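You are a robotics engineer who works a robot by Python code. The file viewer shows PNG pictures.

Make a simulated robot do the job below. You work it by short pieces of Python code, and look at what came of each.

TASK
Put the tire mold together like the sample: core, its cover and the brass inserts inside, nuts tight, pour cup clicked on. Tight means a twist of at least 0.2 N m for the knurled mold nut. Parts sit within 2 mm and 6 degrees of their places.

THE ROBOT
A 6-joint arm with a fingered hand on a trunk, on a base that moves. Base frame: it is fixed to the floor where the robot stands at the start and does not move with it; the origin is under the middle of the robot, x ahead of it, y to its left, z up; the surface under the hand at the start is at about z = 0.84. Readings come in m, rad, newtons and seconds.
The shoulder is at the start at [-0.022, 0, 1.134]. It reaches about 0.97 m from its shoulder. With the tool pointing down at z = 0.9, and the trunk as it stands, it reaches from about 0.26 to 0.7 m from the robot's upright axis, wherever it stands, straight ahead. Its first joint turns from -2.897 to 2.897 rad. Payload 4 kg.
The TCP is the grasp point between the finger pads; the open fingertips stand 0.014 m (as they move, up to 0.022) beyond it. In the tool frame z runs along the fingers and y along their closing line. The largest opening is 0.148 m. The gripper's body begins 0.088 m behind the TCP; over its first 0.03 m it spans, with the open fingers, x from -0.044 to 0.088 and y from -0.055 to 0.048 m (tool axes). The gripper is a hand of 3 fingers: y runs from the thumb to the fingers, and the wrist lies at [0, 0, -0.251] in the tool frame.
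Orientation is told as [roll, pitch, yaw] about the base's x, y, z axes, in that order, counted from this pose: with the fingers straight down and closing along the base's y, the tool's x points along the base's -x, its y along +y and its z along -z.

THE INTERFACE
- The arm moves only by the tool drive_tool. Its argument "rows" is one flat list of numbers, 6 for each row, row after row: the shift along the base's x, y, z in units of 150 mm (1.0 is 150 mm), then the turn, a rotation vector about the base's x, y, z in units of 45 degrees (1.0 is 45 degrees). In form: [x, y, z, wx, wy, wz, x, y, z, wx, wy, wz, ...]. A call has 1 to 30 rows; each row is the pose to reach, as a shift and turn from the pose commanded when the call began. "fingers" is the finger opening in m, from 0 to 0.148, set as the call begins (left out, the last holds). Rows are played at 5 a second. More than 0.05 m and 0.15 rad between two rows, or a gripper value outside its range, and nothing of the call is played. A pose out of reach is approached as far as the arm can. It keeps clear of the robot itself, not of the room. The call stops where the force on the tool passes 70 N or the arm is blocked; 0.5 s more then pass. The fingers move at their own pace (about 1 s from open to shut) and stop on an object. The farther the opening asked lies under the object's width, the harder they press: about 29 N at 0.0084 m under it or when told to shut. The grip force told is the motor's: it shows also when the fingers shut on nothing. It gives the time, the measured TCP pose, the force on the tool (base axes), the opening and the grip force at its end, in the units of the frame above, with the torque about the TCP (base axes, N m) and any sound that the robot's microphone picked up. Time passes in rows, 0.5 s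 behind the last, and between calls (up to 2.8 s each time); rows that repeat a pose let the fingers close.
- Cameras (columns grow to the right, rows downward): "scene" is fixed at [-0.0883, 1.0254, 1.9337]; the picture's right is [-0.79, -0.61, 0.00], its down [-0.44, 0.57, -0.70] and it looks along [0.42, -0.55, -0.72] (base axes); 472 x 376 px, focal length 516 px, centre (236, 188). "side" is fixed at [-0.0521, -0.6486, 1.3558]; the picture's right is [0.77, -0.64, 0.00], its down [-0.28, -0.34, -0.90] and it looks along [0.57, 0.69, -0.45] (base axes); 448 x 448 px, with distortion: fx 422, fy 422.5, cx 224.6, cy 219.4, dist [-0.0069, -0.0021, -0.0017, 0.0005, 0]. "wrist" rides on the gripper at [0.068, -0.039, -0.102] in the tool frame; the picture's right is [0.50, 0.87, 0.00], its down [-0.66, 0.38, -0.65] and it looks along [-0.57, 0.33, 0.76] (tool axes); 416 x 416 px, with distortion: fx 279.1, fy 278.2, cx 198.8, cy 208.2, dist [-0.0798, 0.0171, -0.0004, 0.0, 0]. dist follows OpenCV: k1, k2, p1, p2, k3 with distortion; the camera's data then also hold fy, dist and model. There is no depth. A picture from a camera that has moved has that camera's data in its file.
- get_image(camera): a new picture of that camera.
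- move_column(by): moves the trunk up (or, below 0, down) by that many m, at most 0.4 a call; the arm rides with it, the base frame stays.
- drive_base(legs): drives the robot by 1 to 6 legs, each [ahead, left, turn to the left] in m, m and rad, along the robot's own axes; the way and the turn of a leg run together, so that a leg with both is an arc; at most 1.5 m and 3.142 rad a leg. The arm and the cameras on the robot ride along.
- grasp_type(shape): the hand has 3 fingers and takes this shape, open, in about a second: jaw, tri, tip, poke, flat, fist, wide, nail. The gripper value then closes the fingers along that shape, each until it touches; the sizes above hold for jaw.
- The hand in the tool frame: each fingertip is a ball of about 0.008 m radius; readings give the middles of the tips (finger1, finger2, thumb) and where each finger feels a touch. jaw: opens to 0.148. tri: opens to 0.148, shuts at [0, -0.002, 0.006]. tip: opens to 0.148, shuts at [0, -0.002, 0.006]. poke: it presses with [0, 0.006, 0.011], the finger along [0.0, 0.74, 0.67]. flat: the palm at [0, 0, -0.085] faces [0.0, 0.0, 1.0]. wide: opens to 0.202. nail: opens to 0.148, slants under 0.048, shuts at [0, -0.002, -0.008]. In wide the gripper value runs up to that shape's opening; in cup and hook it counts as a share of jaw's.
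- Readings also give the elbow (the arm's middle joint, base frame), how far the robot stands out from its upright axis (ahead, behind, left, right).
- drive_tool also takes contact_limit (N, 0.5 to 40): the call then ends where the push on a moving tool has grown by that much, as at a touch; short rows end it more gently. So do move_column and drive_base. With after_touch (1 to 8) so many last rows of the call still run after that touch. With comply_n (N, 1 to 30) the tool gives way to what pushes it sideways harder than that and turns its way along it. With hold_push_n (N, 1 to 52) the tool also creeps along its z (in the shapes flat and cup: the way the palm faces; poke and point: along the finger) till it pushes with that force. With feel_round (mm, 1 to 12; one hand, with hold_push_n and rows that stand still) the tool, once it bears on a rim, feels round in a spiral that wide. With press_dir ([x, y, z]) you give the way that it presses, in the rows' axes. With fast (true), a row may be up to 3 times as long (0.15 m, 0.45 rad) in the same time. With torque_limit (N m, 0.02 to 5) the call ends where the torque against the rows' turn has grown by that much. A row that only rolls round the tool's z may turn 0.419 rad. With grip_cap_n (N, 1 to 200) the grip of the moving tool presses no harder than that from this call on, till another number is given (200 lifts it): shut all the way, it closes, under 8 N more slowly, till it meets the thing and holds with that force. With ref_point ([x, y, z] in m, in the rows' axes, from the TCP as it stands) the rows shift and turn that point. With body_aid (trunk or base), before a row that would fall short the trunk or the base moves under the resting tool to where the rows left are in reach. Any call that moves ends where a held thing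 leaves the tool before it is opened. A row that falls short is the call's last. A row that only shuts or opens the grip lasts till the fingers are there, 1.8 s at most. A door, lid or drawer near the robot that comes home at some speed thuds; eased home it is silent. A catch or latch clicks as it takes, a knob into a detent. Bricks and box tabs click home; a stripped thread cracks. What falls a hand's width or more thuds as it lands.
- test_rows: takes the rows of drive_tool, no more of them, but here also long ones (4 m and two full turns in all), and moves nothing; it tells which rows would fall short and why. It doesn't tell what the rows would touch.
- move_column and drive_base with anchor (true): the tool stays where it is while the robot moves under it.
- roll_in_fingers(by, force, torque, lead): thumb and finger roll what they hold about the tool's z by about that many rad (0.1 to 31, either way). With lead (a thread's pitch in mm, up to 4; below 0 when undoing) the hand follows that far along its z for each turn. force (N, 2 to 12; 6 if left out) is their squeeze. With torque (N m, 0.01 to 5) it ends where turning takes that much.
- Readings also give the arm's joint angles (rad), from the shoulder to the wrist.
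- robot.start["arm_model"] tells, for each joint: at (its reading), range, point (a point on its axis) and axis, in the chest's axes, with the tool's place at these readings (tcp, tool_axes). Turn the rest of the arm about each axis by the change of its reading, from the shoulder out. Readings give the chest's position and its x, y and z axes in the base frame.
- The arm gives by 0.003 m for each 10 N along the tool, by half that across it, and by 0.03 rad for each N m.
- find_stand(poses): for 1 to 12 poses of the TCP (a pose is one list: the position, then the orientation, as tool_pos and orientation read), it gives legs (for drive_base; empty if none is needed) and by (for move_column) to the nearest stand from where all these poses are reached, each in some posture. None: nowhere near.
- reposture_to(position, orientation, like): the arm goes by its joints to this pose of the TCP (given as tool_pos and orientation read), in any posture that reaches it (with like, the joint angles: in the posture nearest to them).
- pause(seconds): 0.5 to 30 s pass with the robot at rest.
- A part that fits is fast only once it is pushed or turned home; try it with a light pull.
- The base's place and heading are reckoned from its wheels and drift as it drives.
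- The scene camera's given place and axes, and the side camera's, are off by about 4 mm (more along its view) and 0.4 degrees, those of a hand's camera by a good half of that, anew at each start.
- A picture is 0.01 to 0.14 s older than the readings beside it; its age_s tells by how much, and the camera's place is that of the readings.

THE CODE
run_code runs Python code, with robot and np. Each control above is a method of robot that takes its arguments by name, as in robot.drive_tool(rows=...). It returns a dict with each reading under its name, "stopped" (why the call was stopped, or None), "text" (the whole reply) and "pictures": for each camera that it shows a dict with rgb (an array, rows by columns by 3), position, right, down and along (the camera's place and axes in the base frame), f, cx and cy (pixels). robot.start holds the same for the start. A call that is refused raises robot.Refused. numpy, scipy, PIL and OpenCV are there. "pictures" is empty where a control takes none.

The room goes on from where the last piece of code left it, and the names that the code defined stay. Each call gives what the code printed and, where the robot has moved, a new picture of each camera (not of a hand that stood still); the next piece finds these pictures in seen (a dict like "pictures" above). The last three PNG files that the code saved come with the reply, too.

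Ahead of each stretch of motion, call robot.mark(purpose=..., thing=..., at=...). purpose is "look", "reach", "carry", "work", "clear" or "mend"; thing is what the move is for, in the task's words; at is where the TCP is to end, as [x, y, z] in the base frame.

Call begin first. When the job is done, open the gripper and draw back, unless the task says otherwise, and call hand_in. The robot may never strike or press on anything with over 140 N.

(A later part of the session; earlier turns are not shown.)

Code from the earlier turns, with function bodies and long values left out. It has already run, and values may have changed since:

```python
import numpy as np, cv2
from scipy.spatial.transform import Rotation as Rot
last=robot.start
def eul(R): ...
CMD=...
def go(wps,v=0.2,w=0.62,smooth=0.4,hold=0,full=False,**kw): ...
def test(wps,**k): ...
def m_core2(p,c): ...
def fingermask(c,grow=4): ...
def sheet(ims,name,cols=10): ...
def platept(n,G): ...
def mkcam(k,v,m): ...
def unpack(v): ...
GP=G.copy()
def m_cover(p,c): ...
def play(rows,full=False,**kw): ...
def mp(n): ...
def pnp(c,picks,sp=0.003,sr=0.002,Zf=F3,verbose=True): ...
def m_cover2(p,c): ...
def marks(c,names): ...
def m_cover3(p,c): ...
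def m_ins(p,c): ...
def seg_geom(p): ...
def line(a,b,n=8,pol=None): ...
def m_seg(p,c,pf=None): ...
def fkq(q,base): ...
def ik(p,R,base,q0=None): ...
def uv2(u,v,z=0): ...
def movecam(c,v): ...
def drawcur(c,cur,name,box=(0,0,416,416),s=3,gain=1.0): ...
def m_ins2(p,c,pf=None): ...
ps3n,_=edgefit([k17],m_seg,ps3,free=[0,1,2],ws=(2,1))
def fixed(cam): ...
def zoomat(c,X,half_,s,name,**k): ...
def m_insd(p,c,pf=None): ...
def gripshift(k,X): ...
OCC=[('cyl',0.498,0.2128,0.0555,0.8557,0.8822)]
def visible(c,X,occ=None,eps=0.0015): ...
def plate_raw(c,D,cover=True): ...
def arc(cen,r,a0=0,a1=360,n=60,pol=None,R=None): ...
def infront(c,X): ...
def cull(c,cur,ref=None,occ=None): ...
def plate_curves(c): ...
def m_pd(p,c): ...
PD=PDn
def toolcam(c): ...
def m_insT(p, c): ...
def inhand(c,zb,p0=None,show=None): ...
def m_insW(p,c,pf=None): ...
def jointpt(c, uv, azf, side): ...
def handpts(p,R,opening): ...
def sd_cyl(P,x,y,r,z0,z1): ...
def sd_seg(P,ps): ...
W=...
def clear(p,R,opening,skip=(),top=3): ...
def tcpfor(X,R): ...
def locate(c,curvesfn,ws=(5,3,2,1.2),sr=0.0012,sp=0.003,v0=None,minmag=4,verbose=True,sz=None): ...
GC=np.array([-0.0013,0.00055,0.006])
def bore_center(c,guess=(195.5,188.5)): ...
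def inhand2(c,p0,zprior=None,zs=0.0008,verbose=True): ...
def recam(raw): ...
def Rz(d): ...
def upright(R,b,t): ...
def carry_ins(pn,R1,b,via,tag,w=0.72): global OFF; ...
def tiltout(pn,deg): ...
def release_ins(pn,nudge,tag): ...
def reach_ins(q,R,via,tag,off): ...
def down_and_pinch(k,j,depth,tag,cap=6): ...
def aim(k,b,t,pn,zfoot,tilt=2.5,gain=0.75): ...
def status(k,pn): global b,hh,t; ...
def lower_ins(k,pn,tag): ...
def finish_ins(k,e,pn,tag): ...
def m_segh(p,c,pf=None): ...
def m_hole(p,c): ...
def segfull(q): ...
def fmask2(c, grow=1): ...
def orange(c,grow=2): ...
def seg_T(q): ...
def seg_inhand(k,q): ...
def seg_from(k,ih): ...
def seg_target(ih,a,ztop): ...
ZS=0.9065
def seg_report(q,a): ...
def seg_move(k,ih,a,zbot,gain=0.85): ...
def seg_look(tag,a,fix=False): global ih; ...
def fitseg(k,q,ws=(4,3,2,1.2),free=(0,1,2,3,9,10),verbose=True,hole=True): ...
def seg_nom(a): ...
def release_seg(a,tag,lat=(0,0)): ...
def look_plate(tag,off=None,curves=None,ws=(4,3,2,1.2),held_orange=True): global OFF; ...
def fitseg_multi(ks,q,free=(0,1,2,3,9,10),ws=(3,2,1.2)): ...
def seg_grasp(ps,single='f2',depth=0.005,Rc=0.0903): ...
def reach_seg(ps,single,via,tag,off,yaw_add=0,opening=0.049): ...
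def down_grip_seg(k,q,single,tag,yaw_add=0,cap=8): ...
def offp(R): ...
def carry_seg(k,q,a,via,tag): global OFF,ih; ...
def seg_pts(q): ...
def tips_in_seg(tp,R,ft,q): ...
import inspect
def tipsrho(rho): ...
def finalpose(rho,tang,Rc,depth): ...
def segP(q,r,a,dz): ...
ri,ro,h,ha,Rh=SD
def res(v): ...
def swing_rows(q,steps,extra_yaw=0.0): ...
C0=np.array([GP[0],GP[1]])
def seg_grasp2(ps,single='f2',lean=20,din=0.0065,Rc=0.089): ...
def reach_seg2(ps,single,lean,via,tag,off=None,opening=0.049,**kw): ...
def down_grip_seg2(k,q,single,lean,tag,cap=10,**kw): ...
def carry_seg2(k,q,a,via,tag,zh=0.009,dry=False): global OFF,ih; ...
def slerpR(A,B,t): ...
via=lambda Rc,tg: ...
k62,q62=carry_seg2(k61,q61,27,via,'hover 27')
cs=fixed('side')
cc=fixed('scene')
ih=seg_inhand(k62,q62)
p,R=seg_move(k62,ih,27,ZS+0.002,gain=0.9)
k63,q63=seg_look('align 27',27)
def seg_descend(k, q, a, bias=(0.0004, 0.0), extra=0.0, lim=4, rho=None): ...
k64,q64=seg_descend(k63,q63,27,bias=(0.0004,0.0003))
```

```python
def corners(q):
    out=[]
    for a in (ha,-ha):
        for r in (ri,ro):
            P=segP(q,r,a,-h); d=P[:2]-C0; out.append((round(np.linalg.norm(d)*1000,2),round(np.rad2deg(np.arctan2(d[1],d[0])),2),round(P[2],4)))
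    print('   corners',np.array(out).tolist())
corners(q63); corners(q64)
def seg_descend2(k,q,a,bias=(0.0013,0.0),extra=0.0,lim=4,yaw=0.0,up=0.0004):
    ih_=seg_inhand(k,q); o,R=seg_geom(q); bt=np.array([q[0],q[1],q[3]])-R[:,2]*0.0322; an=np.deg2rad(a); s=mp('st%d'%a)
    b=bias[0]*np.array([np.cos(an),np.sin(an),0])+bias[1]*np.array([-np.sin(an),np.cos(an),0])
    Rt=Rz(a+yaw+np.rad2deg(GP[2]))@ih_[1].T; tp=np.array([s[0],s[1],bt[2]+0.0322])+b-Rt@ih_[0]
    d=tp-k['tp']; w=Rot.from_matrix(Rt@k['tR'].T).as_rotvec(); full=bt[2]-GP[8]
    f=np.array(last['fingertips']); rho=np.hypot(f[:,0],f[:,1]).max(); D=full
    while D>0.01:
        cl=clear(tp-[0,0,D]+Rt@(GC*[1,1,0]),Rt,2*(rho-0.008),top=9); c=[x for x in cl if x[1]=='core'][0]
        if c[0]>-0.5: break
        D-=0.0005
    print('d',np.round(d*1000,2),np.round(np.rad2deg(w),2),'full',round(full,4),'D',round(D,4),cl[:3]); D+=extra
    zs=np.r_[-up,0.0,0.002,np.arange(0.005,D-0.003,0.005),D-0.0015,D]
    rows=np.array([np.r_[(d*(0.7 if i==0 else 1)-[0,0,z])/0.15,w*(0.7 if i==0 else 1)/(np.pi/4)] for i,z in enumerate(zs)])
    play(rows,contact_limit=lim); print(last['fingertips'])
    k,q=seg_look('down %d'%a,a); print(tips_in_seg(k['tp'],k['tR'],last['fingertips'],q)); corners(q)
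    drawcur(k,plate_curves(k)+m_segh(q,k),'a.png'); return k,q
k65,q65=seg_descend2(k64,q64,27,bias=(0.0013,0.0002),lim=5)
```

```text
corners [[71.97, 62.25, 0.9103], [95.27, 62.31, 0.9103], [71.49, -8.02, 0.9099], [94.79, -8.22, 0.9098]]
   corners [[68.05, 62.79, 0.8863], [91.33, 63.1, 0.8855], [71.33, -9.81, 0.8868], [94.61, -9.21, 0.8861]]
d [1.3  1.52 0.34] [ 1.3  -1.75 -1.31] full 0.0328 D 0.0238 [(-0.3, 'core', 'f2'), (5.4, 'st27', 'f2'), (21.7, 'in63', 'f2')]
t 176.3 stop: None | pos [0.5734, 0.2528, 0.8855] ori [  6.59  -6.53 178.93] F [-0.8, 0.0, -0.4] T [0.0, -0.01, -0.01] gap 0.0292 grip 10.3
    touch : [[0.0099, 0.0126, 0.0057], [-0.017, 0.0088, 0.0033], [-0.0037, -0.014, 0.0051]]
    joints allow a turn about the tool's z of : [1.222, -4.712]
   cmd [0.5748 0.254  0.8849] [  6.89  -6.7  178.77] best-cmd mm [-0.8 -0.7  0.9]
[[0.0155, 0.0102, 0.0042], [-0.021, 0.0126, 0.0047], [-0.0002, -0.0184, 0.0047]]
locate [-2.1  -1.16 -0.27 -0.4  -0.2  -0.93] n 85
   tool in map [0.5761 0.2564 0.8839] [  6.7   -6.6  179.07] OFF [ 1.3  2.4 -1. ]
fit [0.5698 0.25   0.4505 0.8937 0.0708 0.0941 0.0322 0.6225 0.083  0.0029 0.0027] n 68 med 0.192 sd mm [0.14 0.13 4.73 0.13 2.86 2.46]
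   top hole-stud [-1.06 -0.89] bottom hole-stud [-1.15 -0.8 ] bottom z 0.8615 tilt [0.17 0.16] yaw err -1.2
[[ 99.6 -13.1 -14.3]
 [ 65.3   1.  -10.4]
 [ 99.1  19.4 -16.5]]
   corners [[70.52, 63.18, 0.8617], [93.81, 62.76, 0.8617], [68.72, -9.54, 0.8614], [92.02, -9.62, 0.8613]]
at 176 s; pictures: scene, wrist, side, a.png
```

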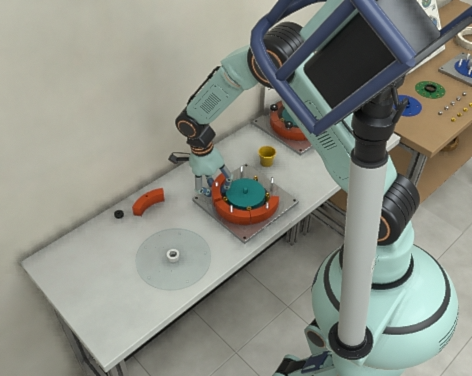

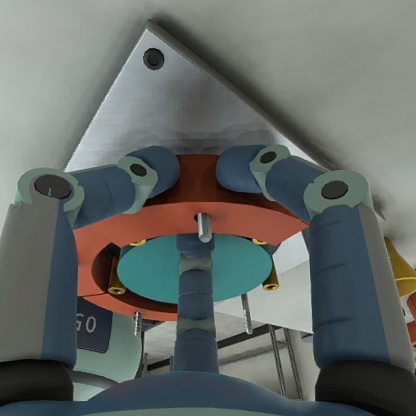

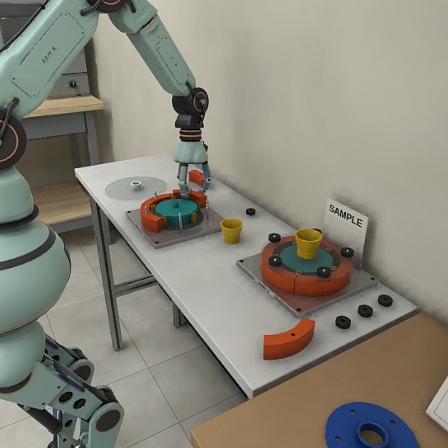

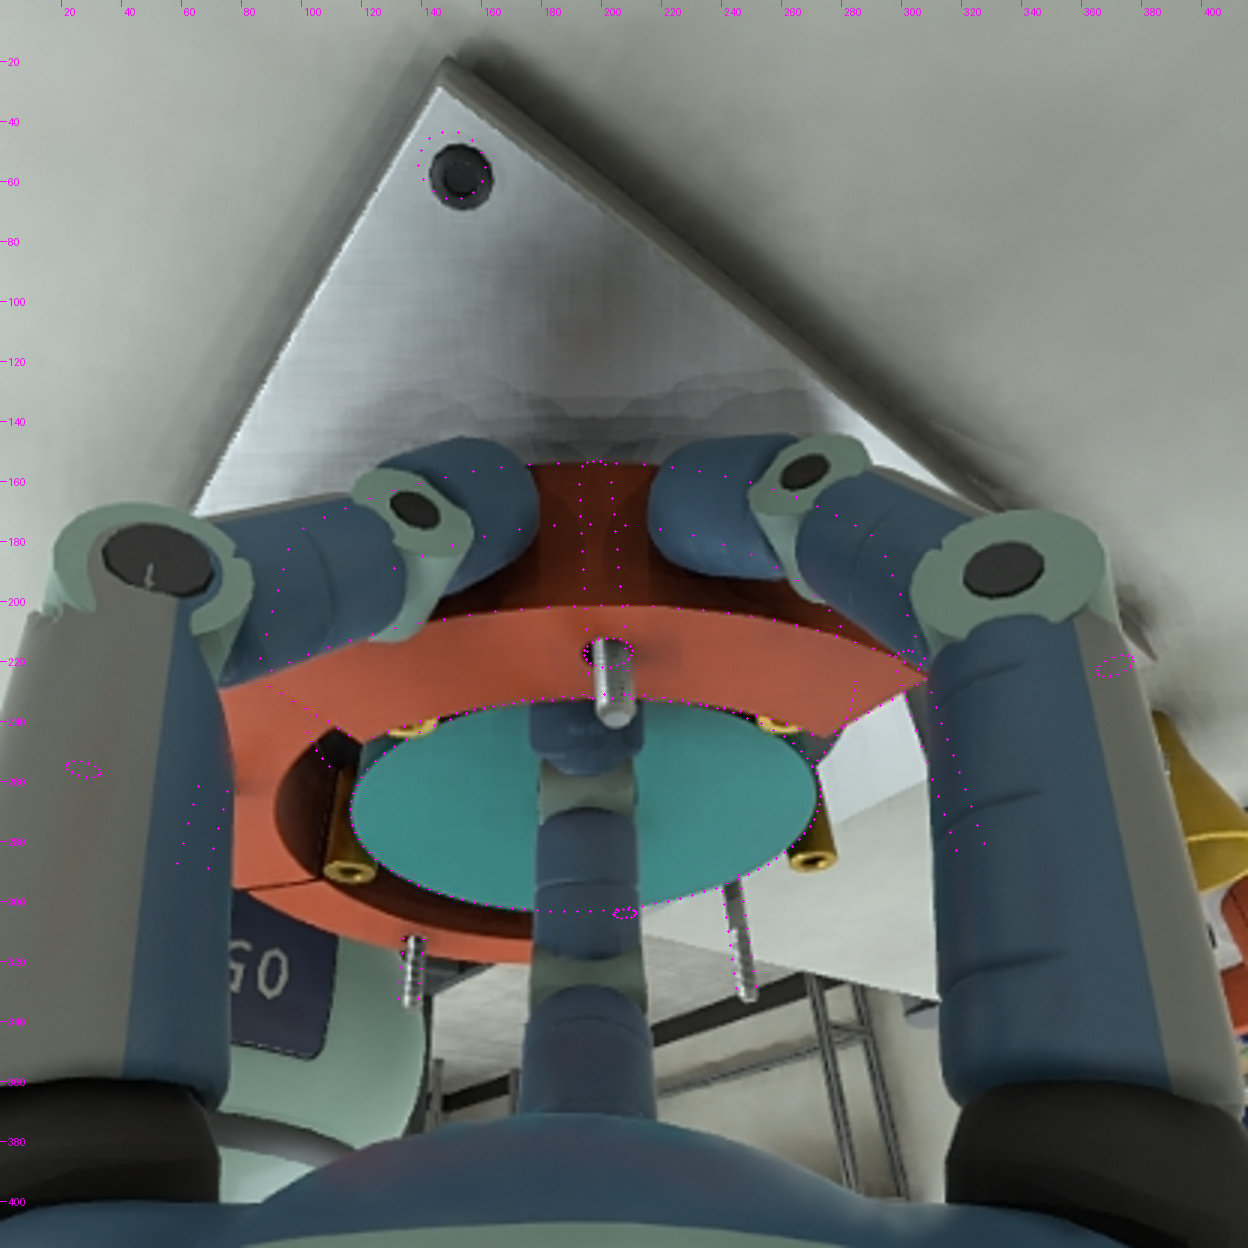

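```python
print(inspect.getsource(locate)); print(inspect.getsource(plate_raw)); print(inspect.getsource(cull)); print(PD)
OFF=np.array([0.0034,0.004,-0.0007]); k65=look_plate('down27b',ws=(6,4,2,1.2)); q65=fitseg(k65,seg_from(k65,ih)); seg_report(q65,27); corners(q65)
drawcur(k65,plate_curves(k65)+m_segh(q65,k65),'a.png')
```

```text
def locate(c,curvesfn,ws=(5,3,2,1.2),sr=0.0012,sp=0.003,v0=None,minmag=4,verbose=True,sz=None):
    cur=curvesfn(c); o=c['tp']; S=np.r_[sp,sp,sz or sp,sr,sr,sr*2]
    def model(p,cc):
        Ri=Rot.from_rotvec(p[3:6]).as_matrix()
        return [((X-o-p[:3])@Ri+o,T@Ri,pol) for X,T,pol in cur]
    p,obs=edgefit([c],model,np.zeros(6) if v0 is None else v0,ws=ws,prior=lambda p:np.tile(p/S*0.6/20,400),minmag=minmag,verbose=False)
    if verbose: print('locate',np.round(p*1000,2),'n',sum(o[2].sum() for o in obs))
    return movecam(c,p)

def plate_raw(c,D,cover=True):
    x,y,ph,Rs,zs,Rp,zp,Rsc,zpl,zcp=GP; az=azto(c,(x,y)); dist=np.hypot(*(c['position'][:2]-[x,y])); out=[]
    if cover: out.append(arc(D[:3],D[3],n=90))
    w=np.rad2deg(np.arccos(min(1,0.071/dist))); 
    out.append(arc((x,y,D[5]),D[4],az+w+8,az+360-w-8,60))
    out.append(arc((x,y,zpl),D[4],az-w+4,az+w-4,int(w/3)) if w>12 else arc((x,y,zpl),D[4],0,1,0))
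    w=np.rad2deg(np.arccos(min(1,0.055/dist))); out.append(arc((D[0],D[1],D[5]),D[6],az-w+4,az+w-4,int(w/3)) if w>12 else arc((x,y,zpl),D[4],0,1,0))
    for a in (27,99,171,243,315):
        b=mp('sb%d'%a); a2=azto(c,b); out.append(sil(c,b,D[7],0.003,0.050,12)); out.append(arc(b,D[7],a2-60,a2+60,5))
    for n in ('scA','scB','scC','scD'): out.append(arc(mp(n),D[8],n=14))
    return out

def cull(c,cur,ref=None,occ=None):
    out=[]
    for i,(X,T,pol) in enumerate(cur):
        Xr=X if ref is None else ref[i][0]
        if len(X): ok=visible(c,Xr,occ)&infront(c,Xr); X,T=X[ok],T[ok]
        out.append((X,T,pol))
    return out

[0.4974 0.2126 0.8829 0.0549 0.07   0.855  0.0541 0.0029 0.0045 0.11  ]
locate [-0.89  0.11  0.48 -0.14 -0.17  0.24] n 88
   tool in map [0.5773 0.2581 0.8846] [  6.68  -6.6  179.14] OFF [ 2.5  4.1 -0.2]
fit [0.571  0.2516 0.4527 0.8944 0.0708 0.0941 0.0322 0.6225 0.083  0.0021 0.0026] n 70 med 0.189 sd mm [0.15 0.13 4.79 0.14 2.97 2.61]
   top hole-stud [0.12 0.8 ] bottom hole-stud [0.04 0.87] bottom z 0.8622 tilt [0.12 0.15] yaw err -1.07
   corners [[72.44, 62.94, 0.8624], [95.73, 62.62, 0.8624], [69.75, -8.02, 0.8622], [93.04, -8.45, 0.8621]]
at 176 s; pictures: a.png
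```

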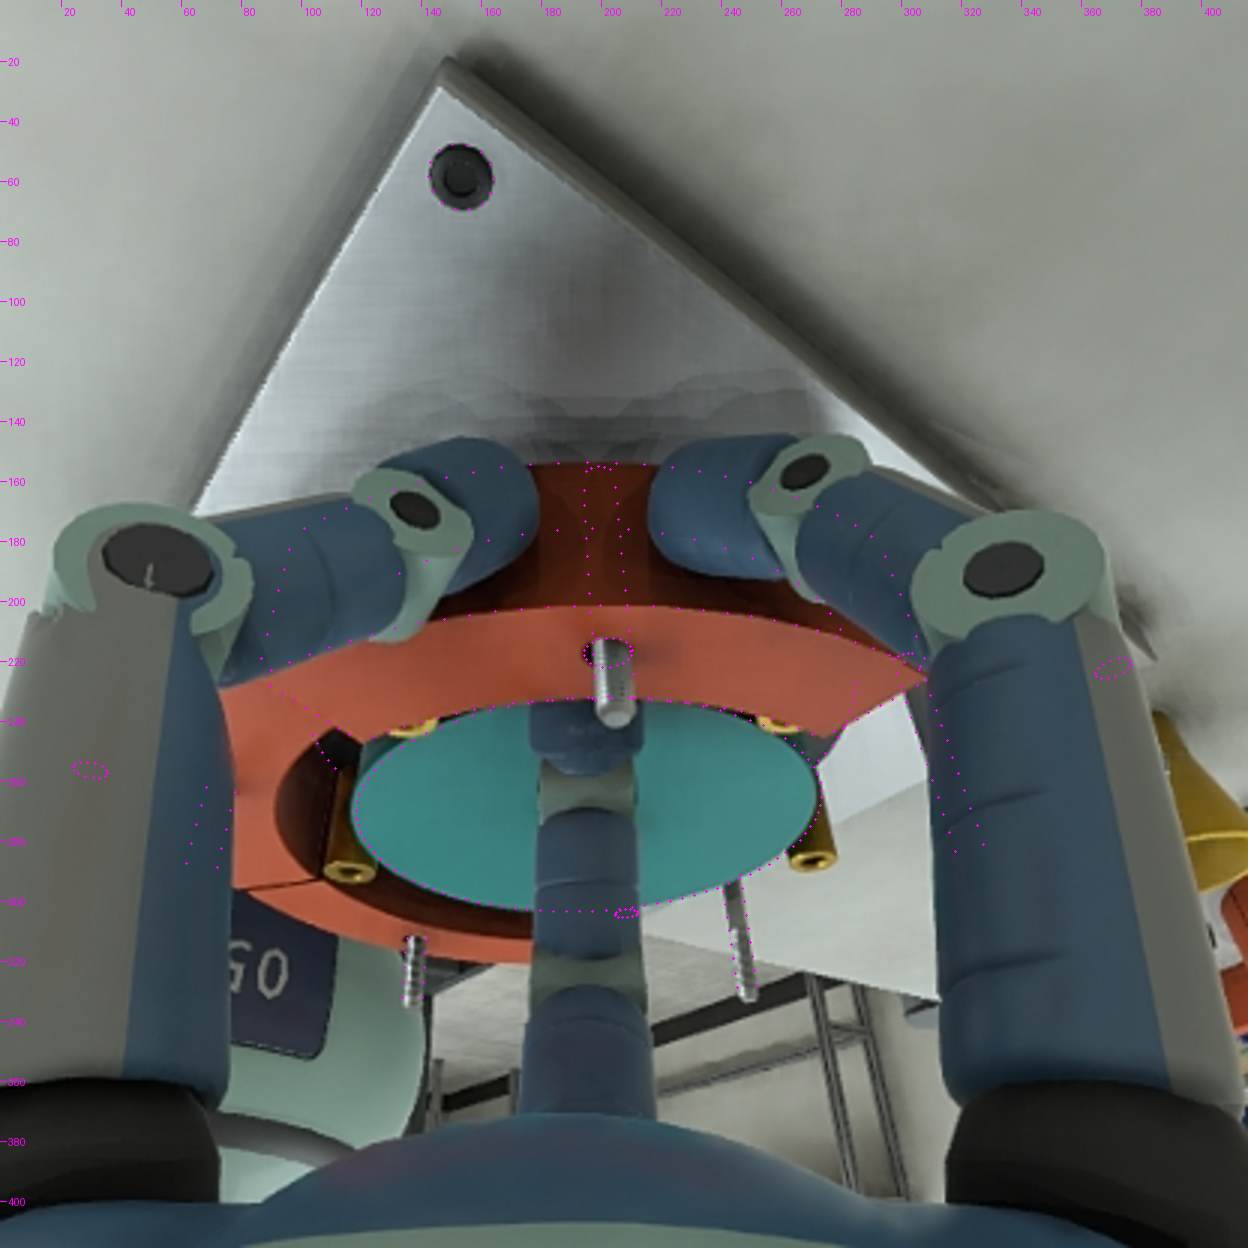

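```python
w=np.array([0,0,np.deg2rad(1.0)]); piv=np.r_[mp('st27')[:2],k65['tp'][2]]; d=piv+Rot.from_rotvec(w).apply(k65['tp']-piv)-k65['tp']+np.array([0.0005,0.0001,0])
rows=np.array([np.r_[(d-[0,0,z])/0.15,w/(np.pi/4)] for z in (0.001,0.003,0.0055,0.0075,0.009,0.01)])
ih=seg_inhand(k65,q65); play(rows,contact_limit=3); print(last['fingertips'])
OFF=np.array([0.0028,0.004,-0.0005]); k66=look_plate('down27c',ws=(6,4,2,1.2)); q66=fitseg(k66,seg_from(k66,ih)); seg_report(q66,27); corners(q66)
drawcur(k66,plate_curves(k66)+m_segh(q66,k66),'a.png')
```

```text
t 177.7 stop: stopped in row 4: the force on the tool changed by as much as was asked; the commanded pose now lies on the row's line, as far along as the tool got | pos [0.5747, 0.253, 0.8791] ori [  6.65  -6.76 179.85] F [-2.7, -1.5, -0.5] T [0.0, -0.03, -0.03] gap 0.0292 grip 10.0
    touch : [[0.0101, 0.0117, 0.006], [-0.0173, 0.0097, 0.004], [-0.0041, -0.0133, 0.0043]]
    joints allow a turn about the tool's z of : [1.222, -4.712]
    stopped in row 4 : the force on the tool changed by as much as was asked; the commanded pose now lies on the row's line, as far along as the tool got
   cmd [0.5752 0.2543 0.8797] [  6.89  -6.7  179.77] best-cmd mm [-0.1 -1.   0.1]
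[[0.016, 0.0104, 0.0031], [-0.021, 0.0126, 0.0047], [-0.0013, -0.0183, 0.0036]]
locate [-0.55 -0.7  -1.48 -0.41 -0.22  2.28] n 112
   tool in map [0.5774 0.2576 0.8777] [   6.69   -6.65 -179.8 ] OFF [ 2.2  3.3 -2. ]
fit [0.5709 0.2505 0.4687 0.8874 0.0708 0.0941 0.0322 0.6225 0.083  0.0139 0.0015] n 73 med 0.147 sd mm [0.16 0.12 4.04 0.14 2.55 2.63]
   top hole-stud [ 0.   -0.31] bottom hole-stud [-0.05  0.14] bottom z 0.8552 tilt [0.8  0.09] yaw err -0.16
   corners [[70.97, 62.79, 0.8556], [94.27, 62.72, 0.8559], [70.54, -8.59, 0.8545], [93.84, -8.64, 0.8544]]
at 178 s; pictures: scene, wrist, side, a.png
```

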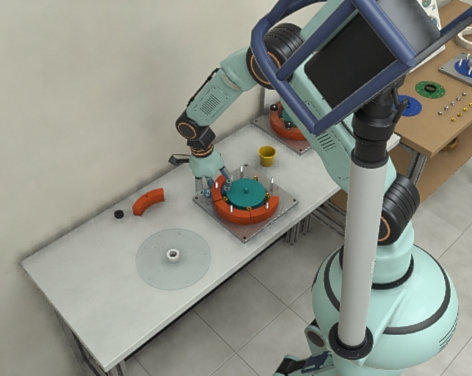

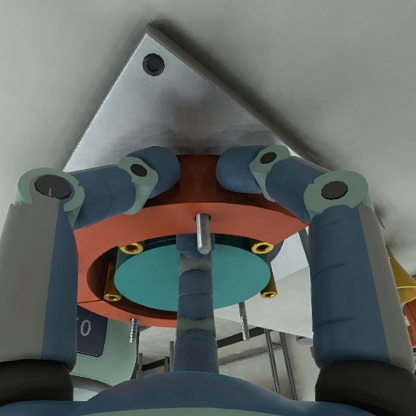

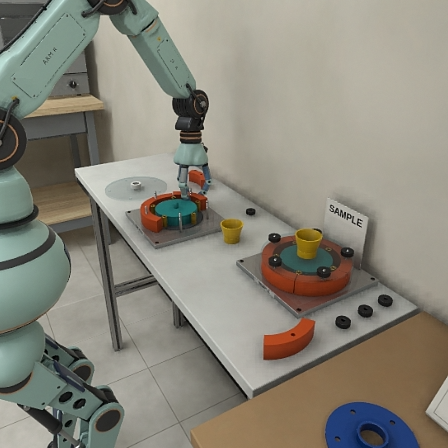

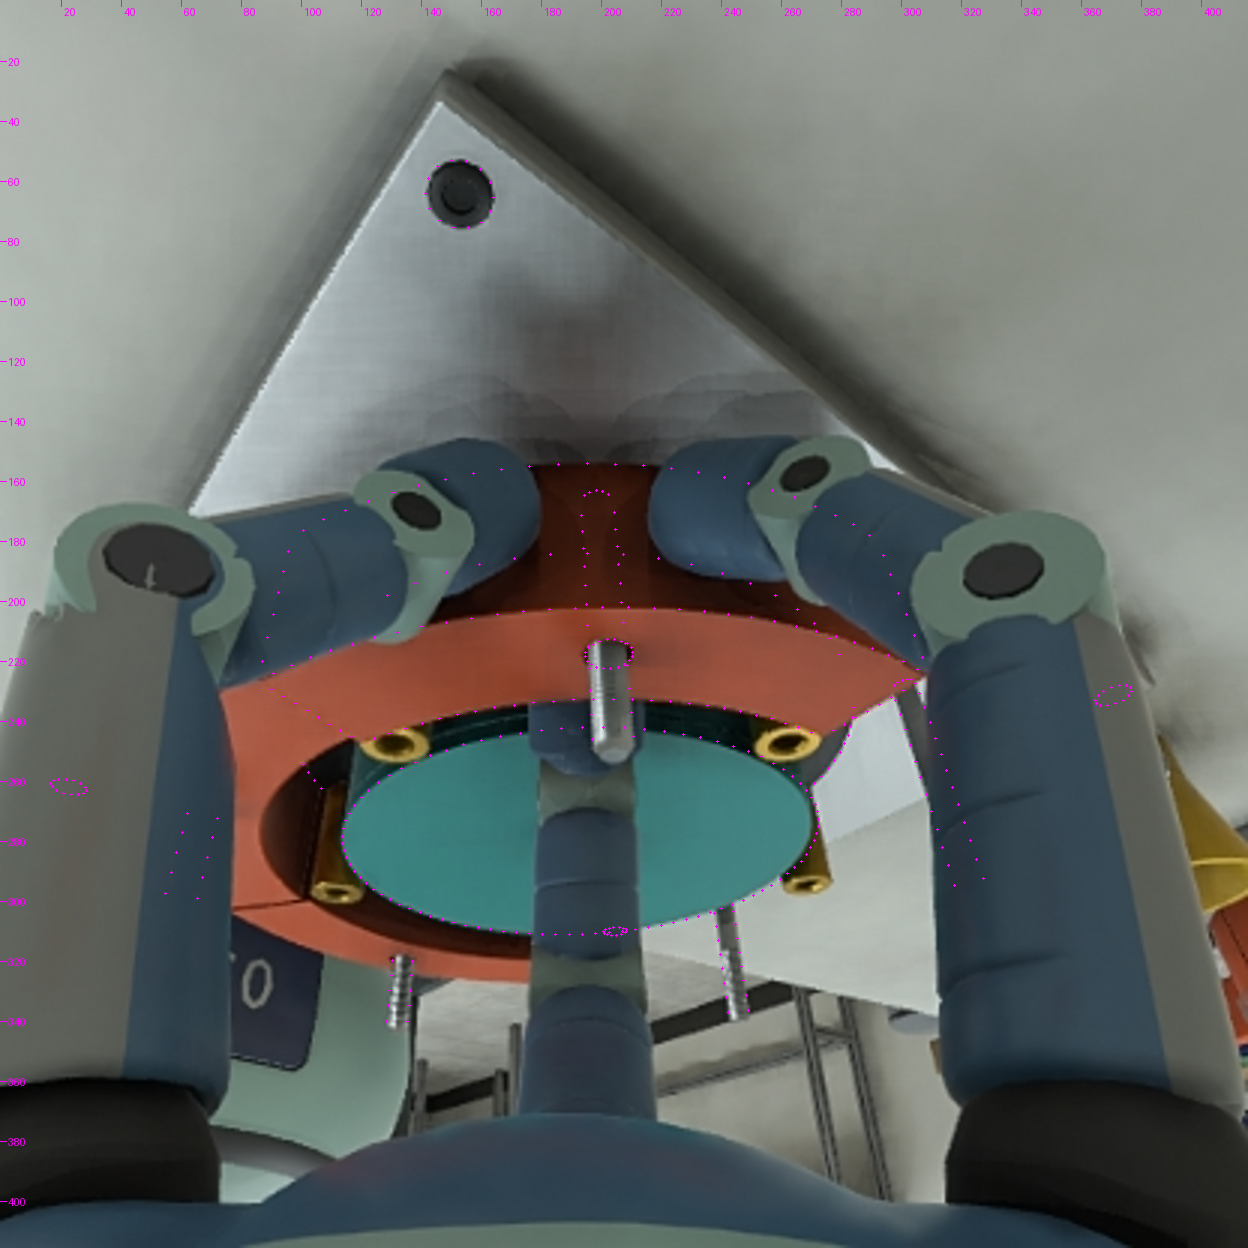

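```python
def release_seg2(a,tag,lat0=(0,0),opening=0.038,H=0.05):
    robot.mark(purpose='clear',thing='mold segment',at=list(CMD[0]+[0,0,H]))
    rows=np.zeros((6,6)); rows[:,2]=np.array([0.0012,0.005,0.013,0.028,H-0.007,H])/0.15; rows[:,:2]=np.array(lat0)/0.15
    play(rows,fingers=opening)
    W['sg%d'%a]=('seg',seg_nom(a)); OCC.append(('seg',seg_nom(a)))
    k=look_plate(tag,ws=(6,4,2,1.2)); q=fitseg(k,seg_nom(a),hole=False,ws=(4,3,2,1.2),free=(0,1,2,3)); seg_report(q,a)
    drawcur(k,m_seg(seg_nom(a),k)+plate_curves(k),'a.png',box=(40,20,360,300),s=4,gain=1.3); return k,q
k67,q67=release_seg2(27,'rel27',lat0=(-0.0009,-0.0005))
```

```text
t 179.4 stop: None | pos [0.5743, 0.2544, 0.9308] ori [  6.7   -6.59 179.85] F [0.2, -0.5, 0.3] T [0.0, 0.0, -0.04] gap 0.0384 grip 0.1
    joints allow a turn about the tool's z of : [1.222, -4.712]
   cmd [0.5743 0.2538 0.9297] [  6.89  -6.7  179.77] best-cmd mm [0.3 0.6 1.4]
locate [ 1.07  1.84  0.29 -0.33  0.19  1.7 ] n 125
   tool in map [0.5776 0.2589 0.928 ] [   6.73   -6.62 -179.77] OFF [ 3.3  5.1 -1.7]
fit [0.5704 0.251  0.4984 0.8834 0.0708 0.0941 0.0322 0.6225 0.083  0.     0.    ] n 53 med 0.104 sd mm [0.23 0.21 3.76 0.25]
   top hole-stud [-0.5   0.18] bottom hole-stud [-0.5   0.18] bottom z 0.8512 tilt [0. 0.] yaw err 1.55
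at 179 s; pictures: scene, wrist, side, a.png
```

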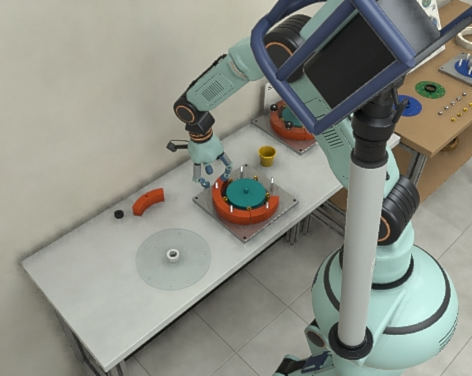

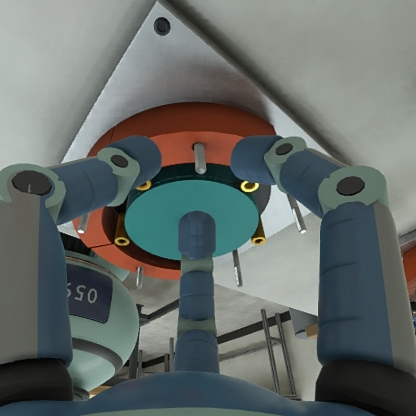

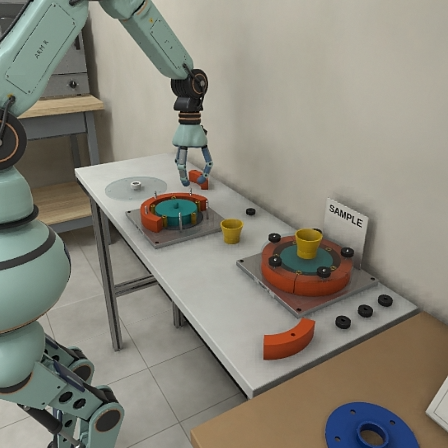

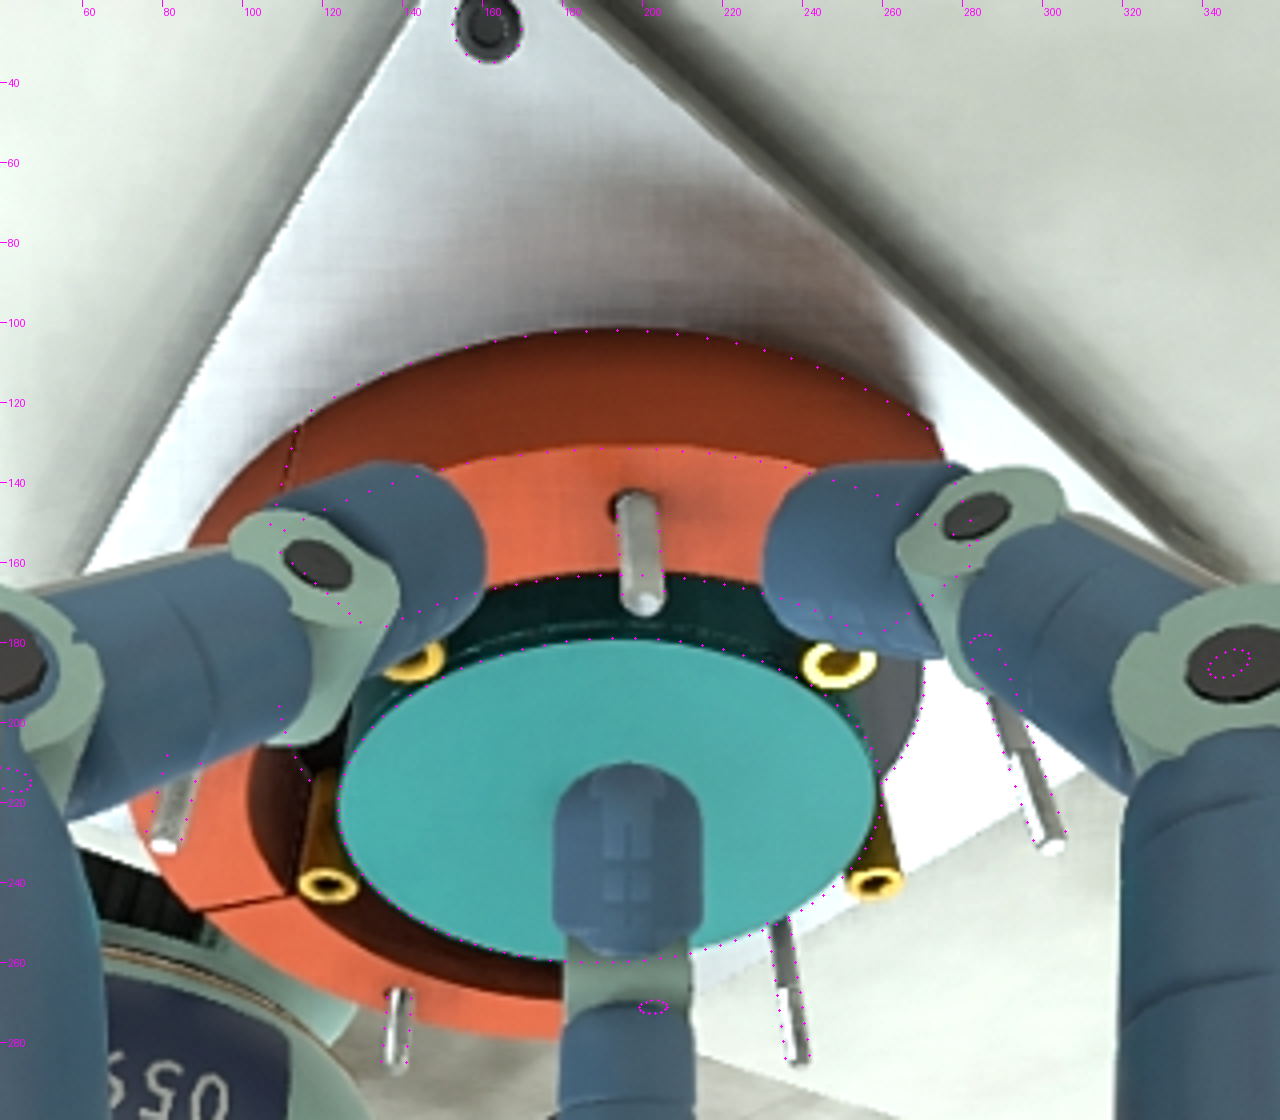

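```python
X,R=seg_grasp2(ps3n,'th',0,din=0.011,Rc=0.0895); print(X,eul(R),clear(X-R@GC,R,0.049,top=5))
X2,R2=seg_grasp2(seg_nom(315),'th',0,din=0.011,Rc=0.0895); print(eul(R2),clear(X2-R2@GC,R2,0.032,top=5))
print(test([(X+[0,0,0.06],R),(X,None),(X2+[0,0,0.08],R2),(X2,None)]))
k68,q68=reach_seg2(ps3n,'th',0,[],'hover seg3',din=0.011,Rc=0.0895)
```

```text
[0.7182 0.3888 0.8628] [  0.       0.     -98.4179] [(6.4, 'seg3', 'f2'), (14.2, 'table', 'f1'), (20.2, 'wall', 'body'), (32.6, 'nutE', 'f1'), (146.4, 'sg27', 'th')]
[   0.        0.     -134.9885] [(-8.3, 'core', 'th'), (7.1, 'st315', 'th'), (19.8, 'in351', 'th'), (22.4, 'in279', 'th'), (25.3, 'table', 'f1')]
every row is in reach

[  0.       0.     -98.4179] [(6.4, 'seg3', 'f2'), (14.2, 'table', 'f1'), (20.2, 'wall', 'body'), (32.6, 'nutE', 'f1')]
t 183.0 stop: None | pos [0.7148, 0.3841, 0.9084] ori [ -0.06   0.29 -98.61] F [0.0, -0.3, -0.7] T [0.01, -0.02, 0.01] gap 0.0501 grip 0.1
    joints allow a turn about the tool's z of : [2.618, -3.316]
   cmd [0.716  0.3847 0.9055] [  0.     0.   -98.42] best-cmd mm [-0.7 -1.1  2.7]
fit [ 0.7125  0.3904 -0.1429  0.8703  0.0708  0.0941  0.0322  0.6225  0.083   0.      0.    ] n 117 med 0.113 sd mm [0.03 0.05 0.98 0.09]
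at 183 s; pictures: scene, wrist, side, a.png
```

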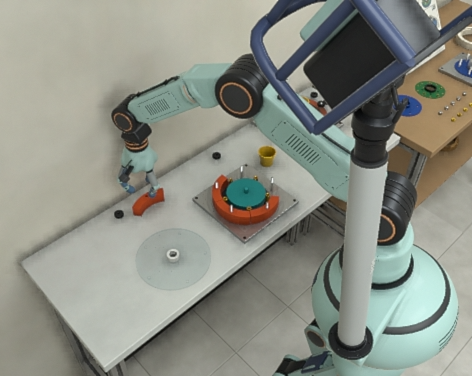

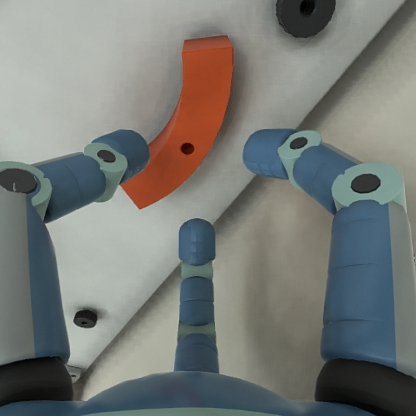

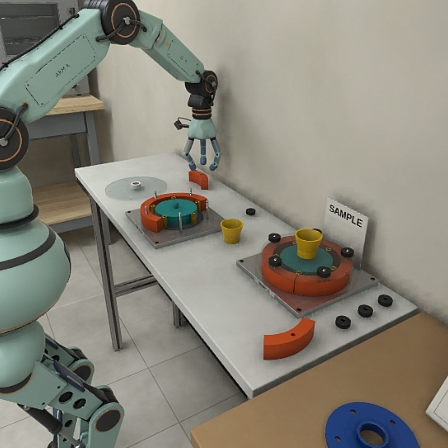

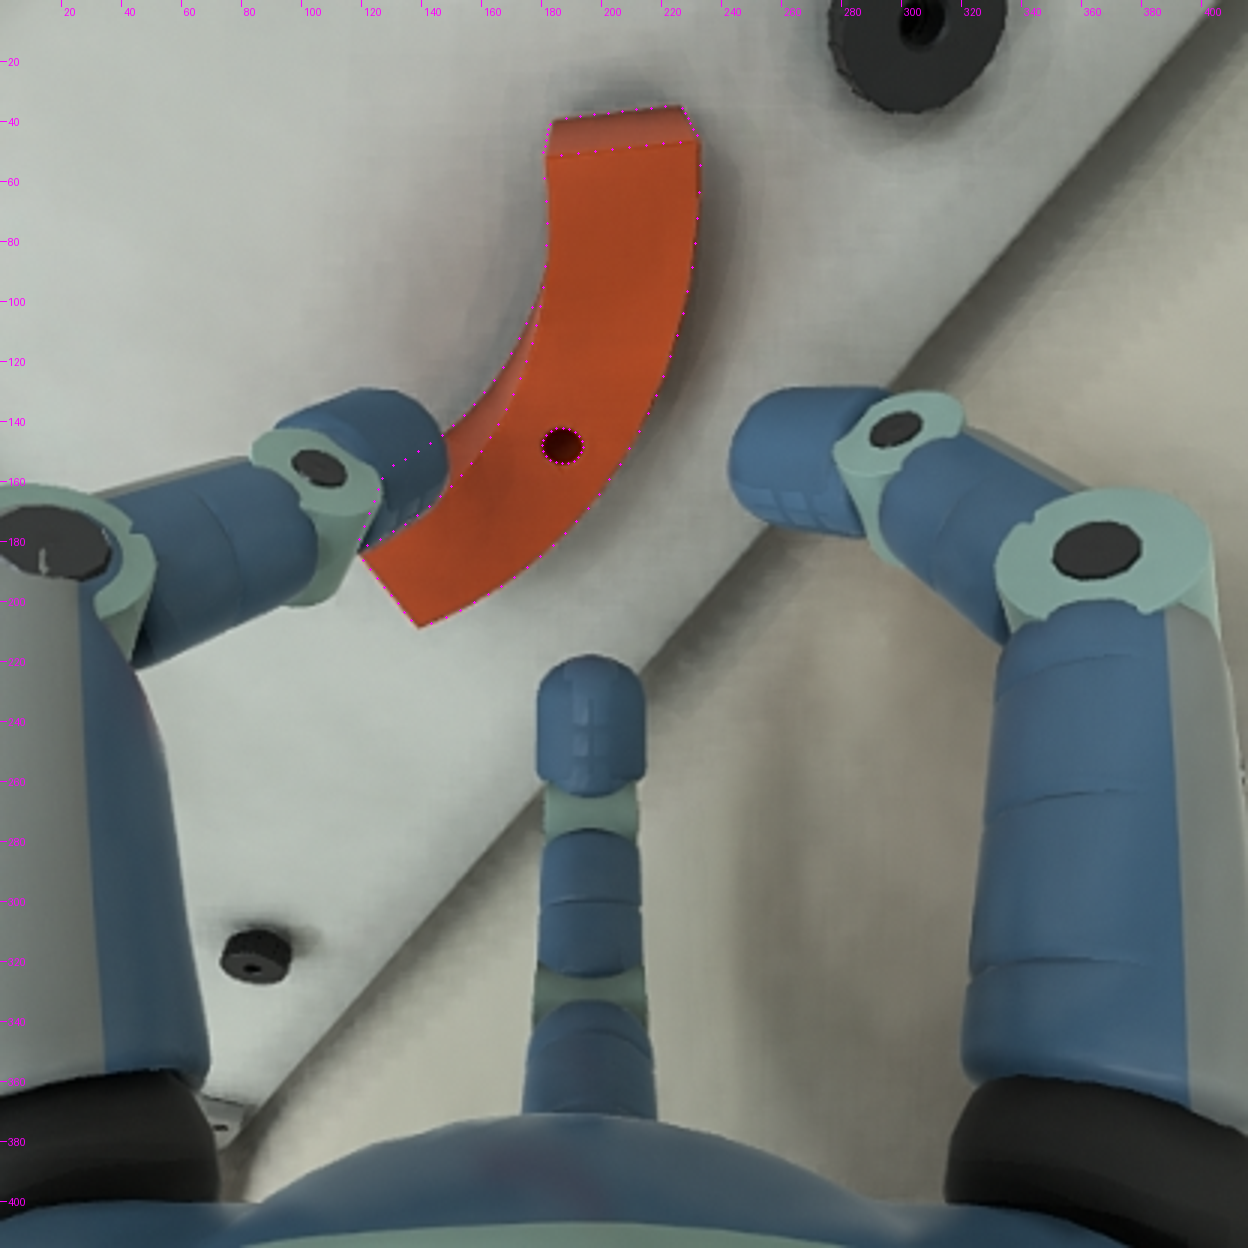

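```python
k69,q69=down_grip_seg2(k68,q68,'th',0,'grip seg3',din=0.0108,Rc=0.0895)
drawcur(k69,m_segh(q69,k69),'a.png')
```

```text
shift [  0.8   0.7 -39.2] 0.47
t 184.7 stop: None | pos [0.7168, 0.3849, 0.8668] ori [ -0.4   -0.11 -98.09] F [0.3, 0.7, -0.3] T [-0.02, -0.01, 0.0] gap 0.0501 grip 0.1
    joints allow a turn about the tool's z of : [2.618, -3.316]
   cmd [0.7167 0.3853 0.8663] [  0.     0.   -97.95] best-cmd mm [ 0.6 -0.1  0.8]
t 186.5 stop: None | pos [0.7168, 0.385, 0.8668] ori [ -0.4   -0.11 -98.09] F [-0.4, -0.5, -0.1] T [0.02, 0.02, 0.0] gap 0.0298 grip 10.3
    mean force : [0.02, -0.07, 0.13]
    touch : [[0.0139, 0.0039, 0.0038], [-0.0135, 0.0045, 0.0043], [0.0001, -0.0175, 0.0049]]
    joints allow a turn about the tool's z of : [2.618, -3.316]
   cmd [0.7167 0.3853 0.8663] [  0.     0.   -97.95] best-cmd mm [0.9 0.  1.1]
[[0.0143, 0.0098, 0.0041], [-0.0157, 0.0107, 0.004], [-0.0003, -0.023, 0.0052]]
fit [ 0.7134  0.3896 -0.1363  0.8735  0.0708  0.0941  0.0322  0.6225  0.083   0.      0.    ] n 89 med 0.409 sd mm [0.04 0.07 1.3  0.12]
fit [ 0.7134  0.3893 -0.1383  0.8733  0.0708  0.0941  0.0322  0.6225  0.083  -0.0119 -0.0461] n 104 med 0.216 sd mm [0.04 0.05 0.85 0.1  1.67 2.77]
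moved [ 0.8 -1.1  3. ] yaw/tilt [ 0.26 -0.68 -2.64]
[[ 98.9  15.3 -12.6]
 [ 99.7 -14.7 -12.7]
 [ 64.9   0.8 -12. ]]
at 187 s; pictures: scene, wrist, side, a.png
```

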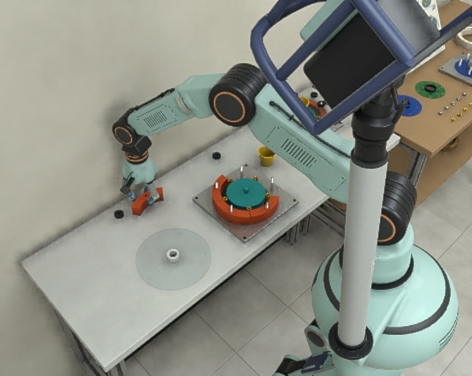

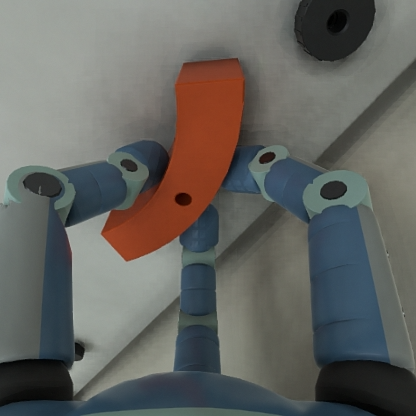

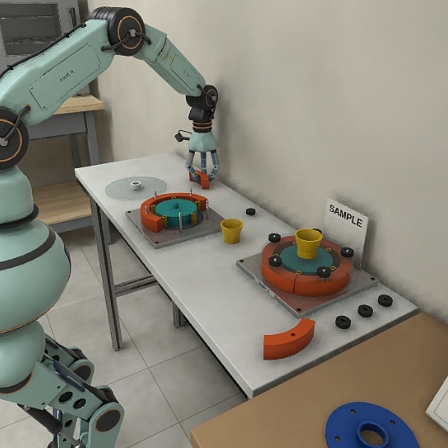

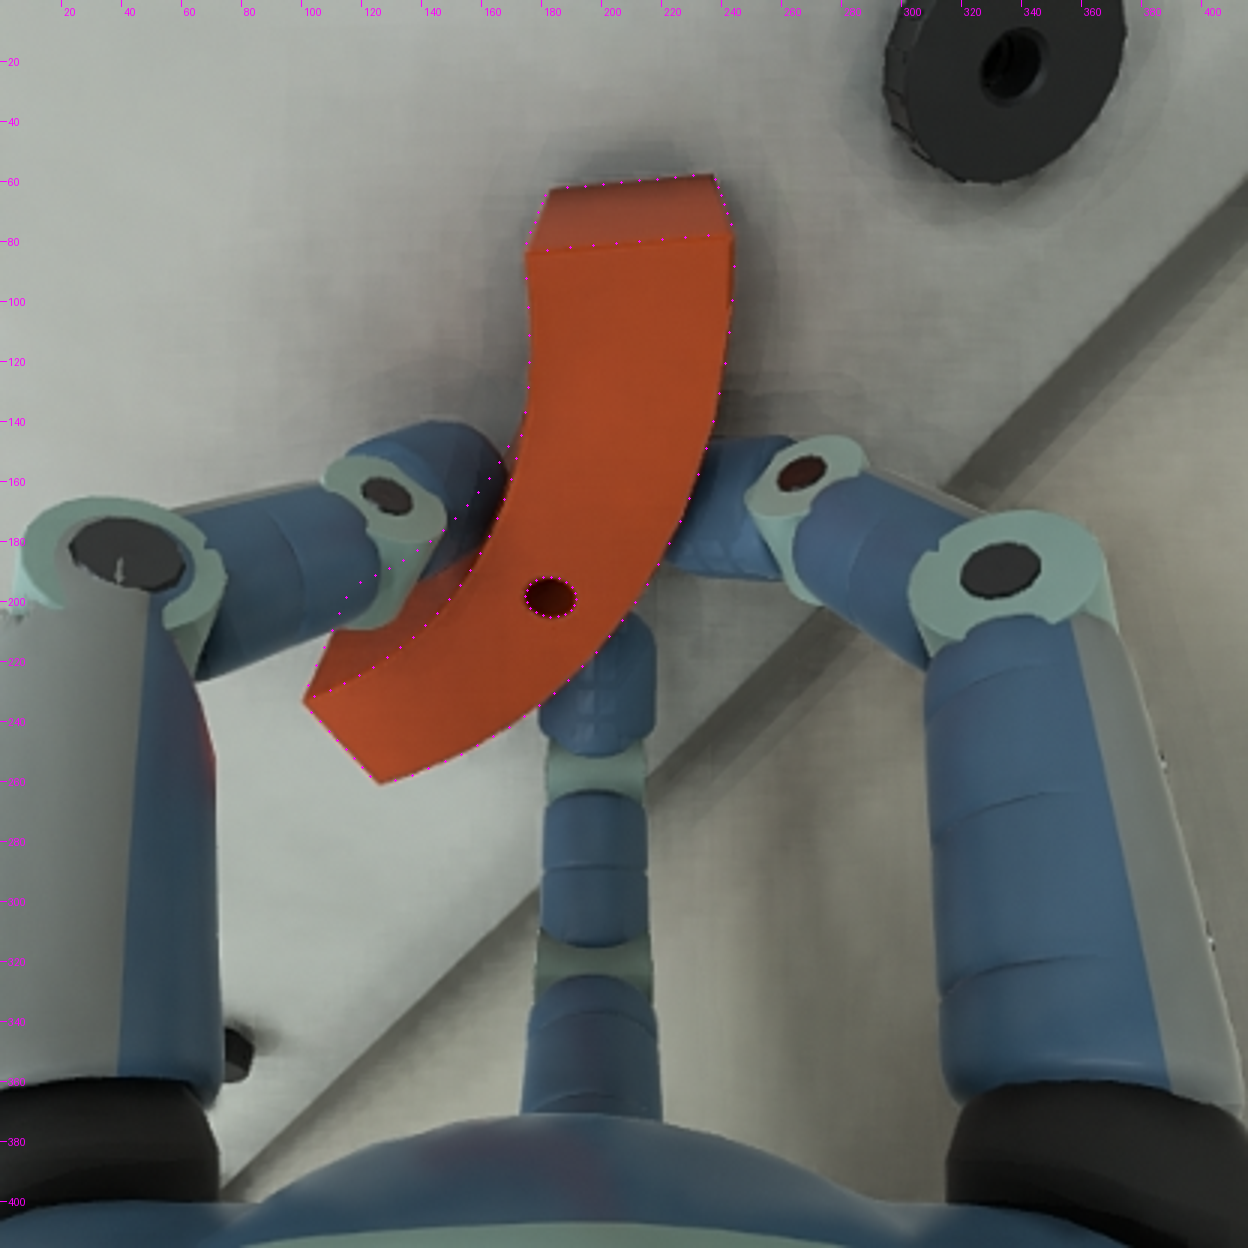

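```python
W.pop('seg3')
via=lambda Rc,tg:[(CMD[0]+[-0.002,0,0.02],None,0.06),(CMD[0]+[-0.035,-0.035,0.088],slerpR(CMD[1],Rc,0.25))]
k70,q70=carry_seg2(k69,q69,315,via,'hover 315',zh=0.007); corners(q70)
```

```text
[  -3.0559    0.1934 -135.3941] [0.5579 0.1475 0.9384] 16 every row is in reach

t 190.1 stop: None | pos [0.5594, 0.1464, 0.9386] ori [  -3.09    0.34 -135.05] F [0.2, 0.6, 0.3] T [0.0, -0.04, 0.0] gap 0.0294 grip 9.7
    touch : [[0.0151, 0.0025, 0.0054], [-0.0148, 0.0045, 0.0057], [0.0001, -0.0171, 0.0057]]
    joints allow a turn about the tool's z of : [2.443, -3.316]
   cmd [0.5579 0.1475 0.9384] [  -3.06    0.19 -135.39] best-cmd mm [ 1.3 -1.1  0.7]
[[0.0164, 0.0087, 0.0042], [-0.0159, 0.0089, 0.0046], [0.0001, -0.0233, 0.0062]]
locate [ 3.42 -0.51  1.08 -0.06  0.03 -0.09] n 49
   tool in map [0.5639 0.1524 0.9388] [  -3.09    0.24 -134.95] OFF [6.  4.9 0.4]
fit [ 0.558   0.1546 -0.784   0.9465  0.0708  0.0941  0.0322  0.6225  0.083   0.0089 -0.0117] n 104 med 0.187 sd mm [0.03 0.04 0.91 0.1  2.02 2.58]
   top hole-stud [2.32 0.06] bottom hole-stud [2.69 0.35] bottom z 0.9143 tilt [ 0.51 -0.67] yaw err 0.07
[[ 99.4  17.6 -12.7]
 [ 99.1 -14.7 -12.8]
 [ 65.7   1.3 -12.7]]
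   corners [[73.29, -8.68, 0.9149], [96.58, -8.82, 0.9151], [70.94, -78.49, 0.9137], [94.23, -79.01, 0.9135]]
at 190 s; pictures: scene, wrist, side, a.png
```

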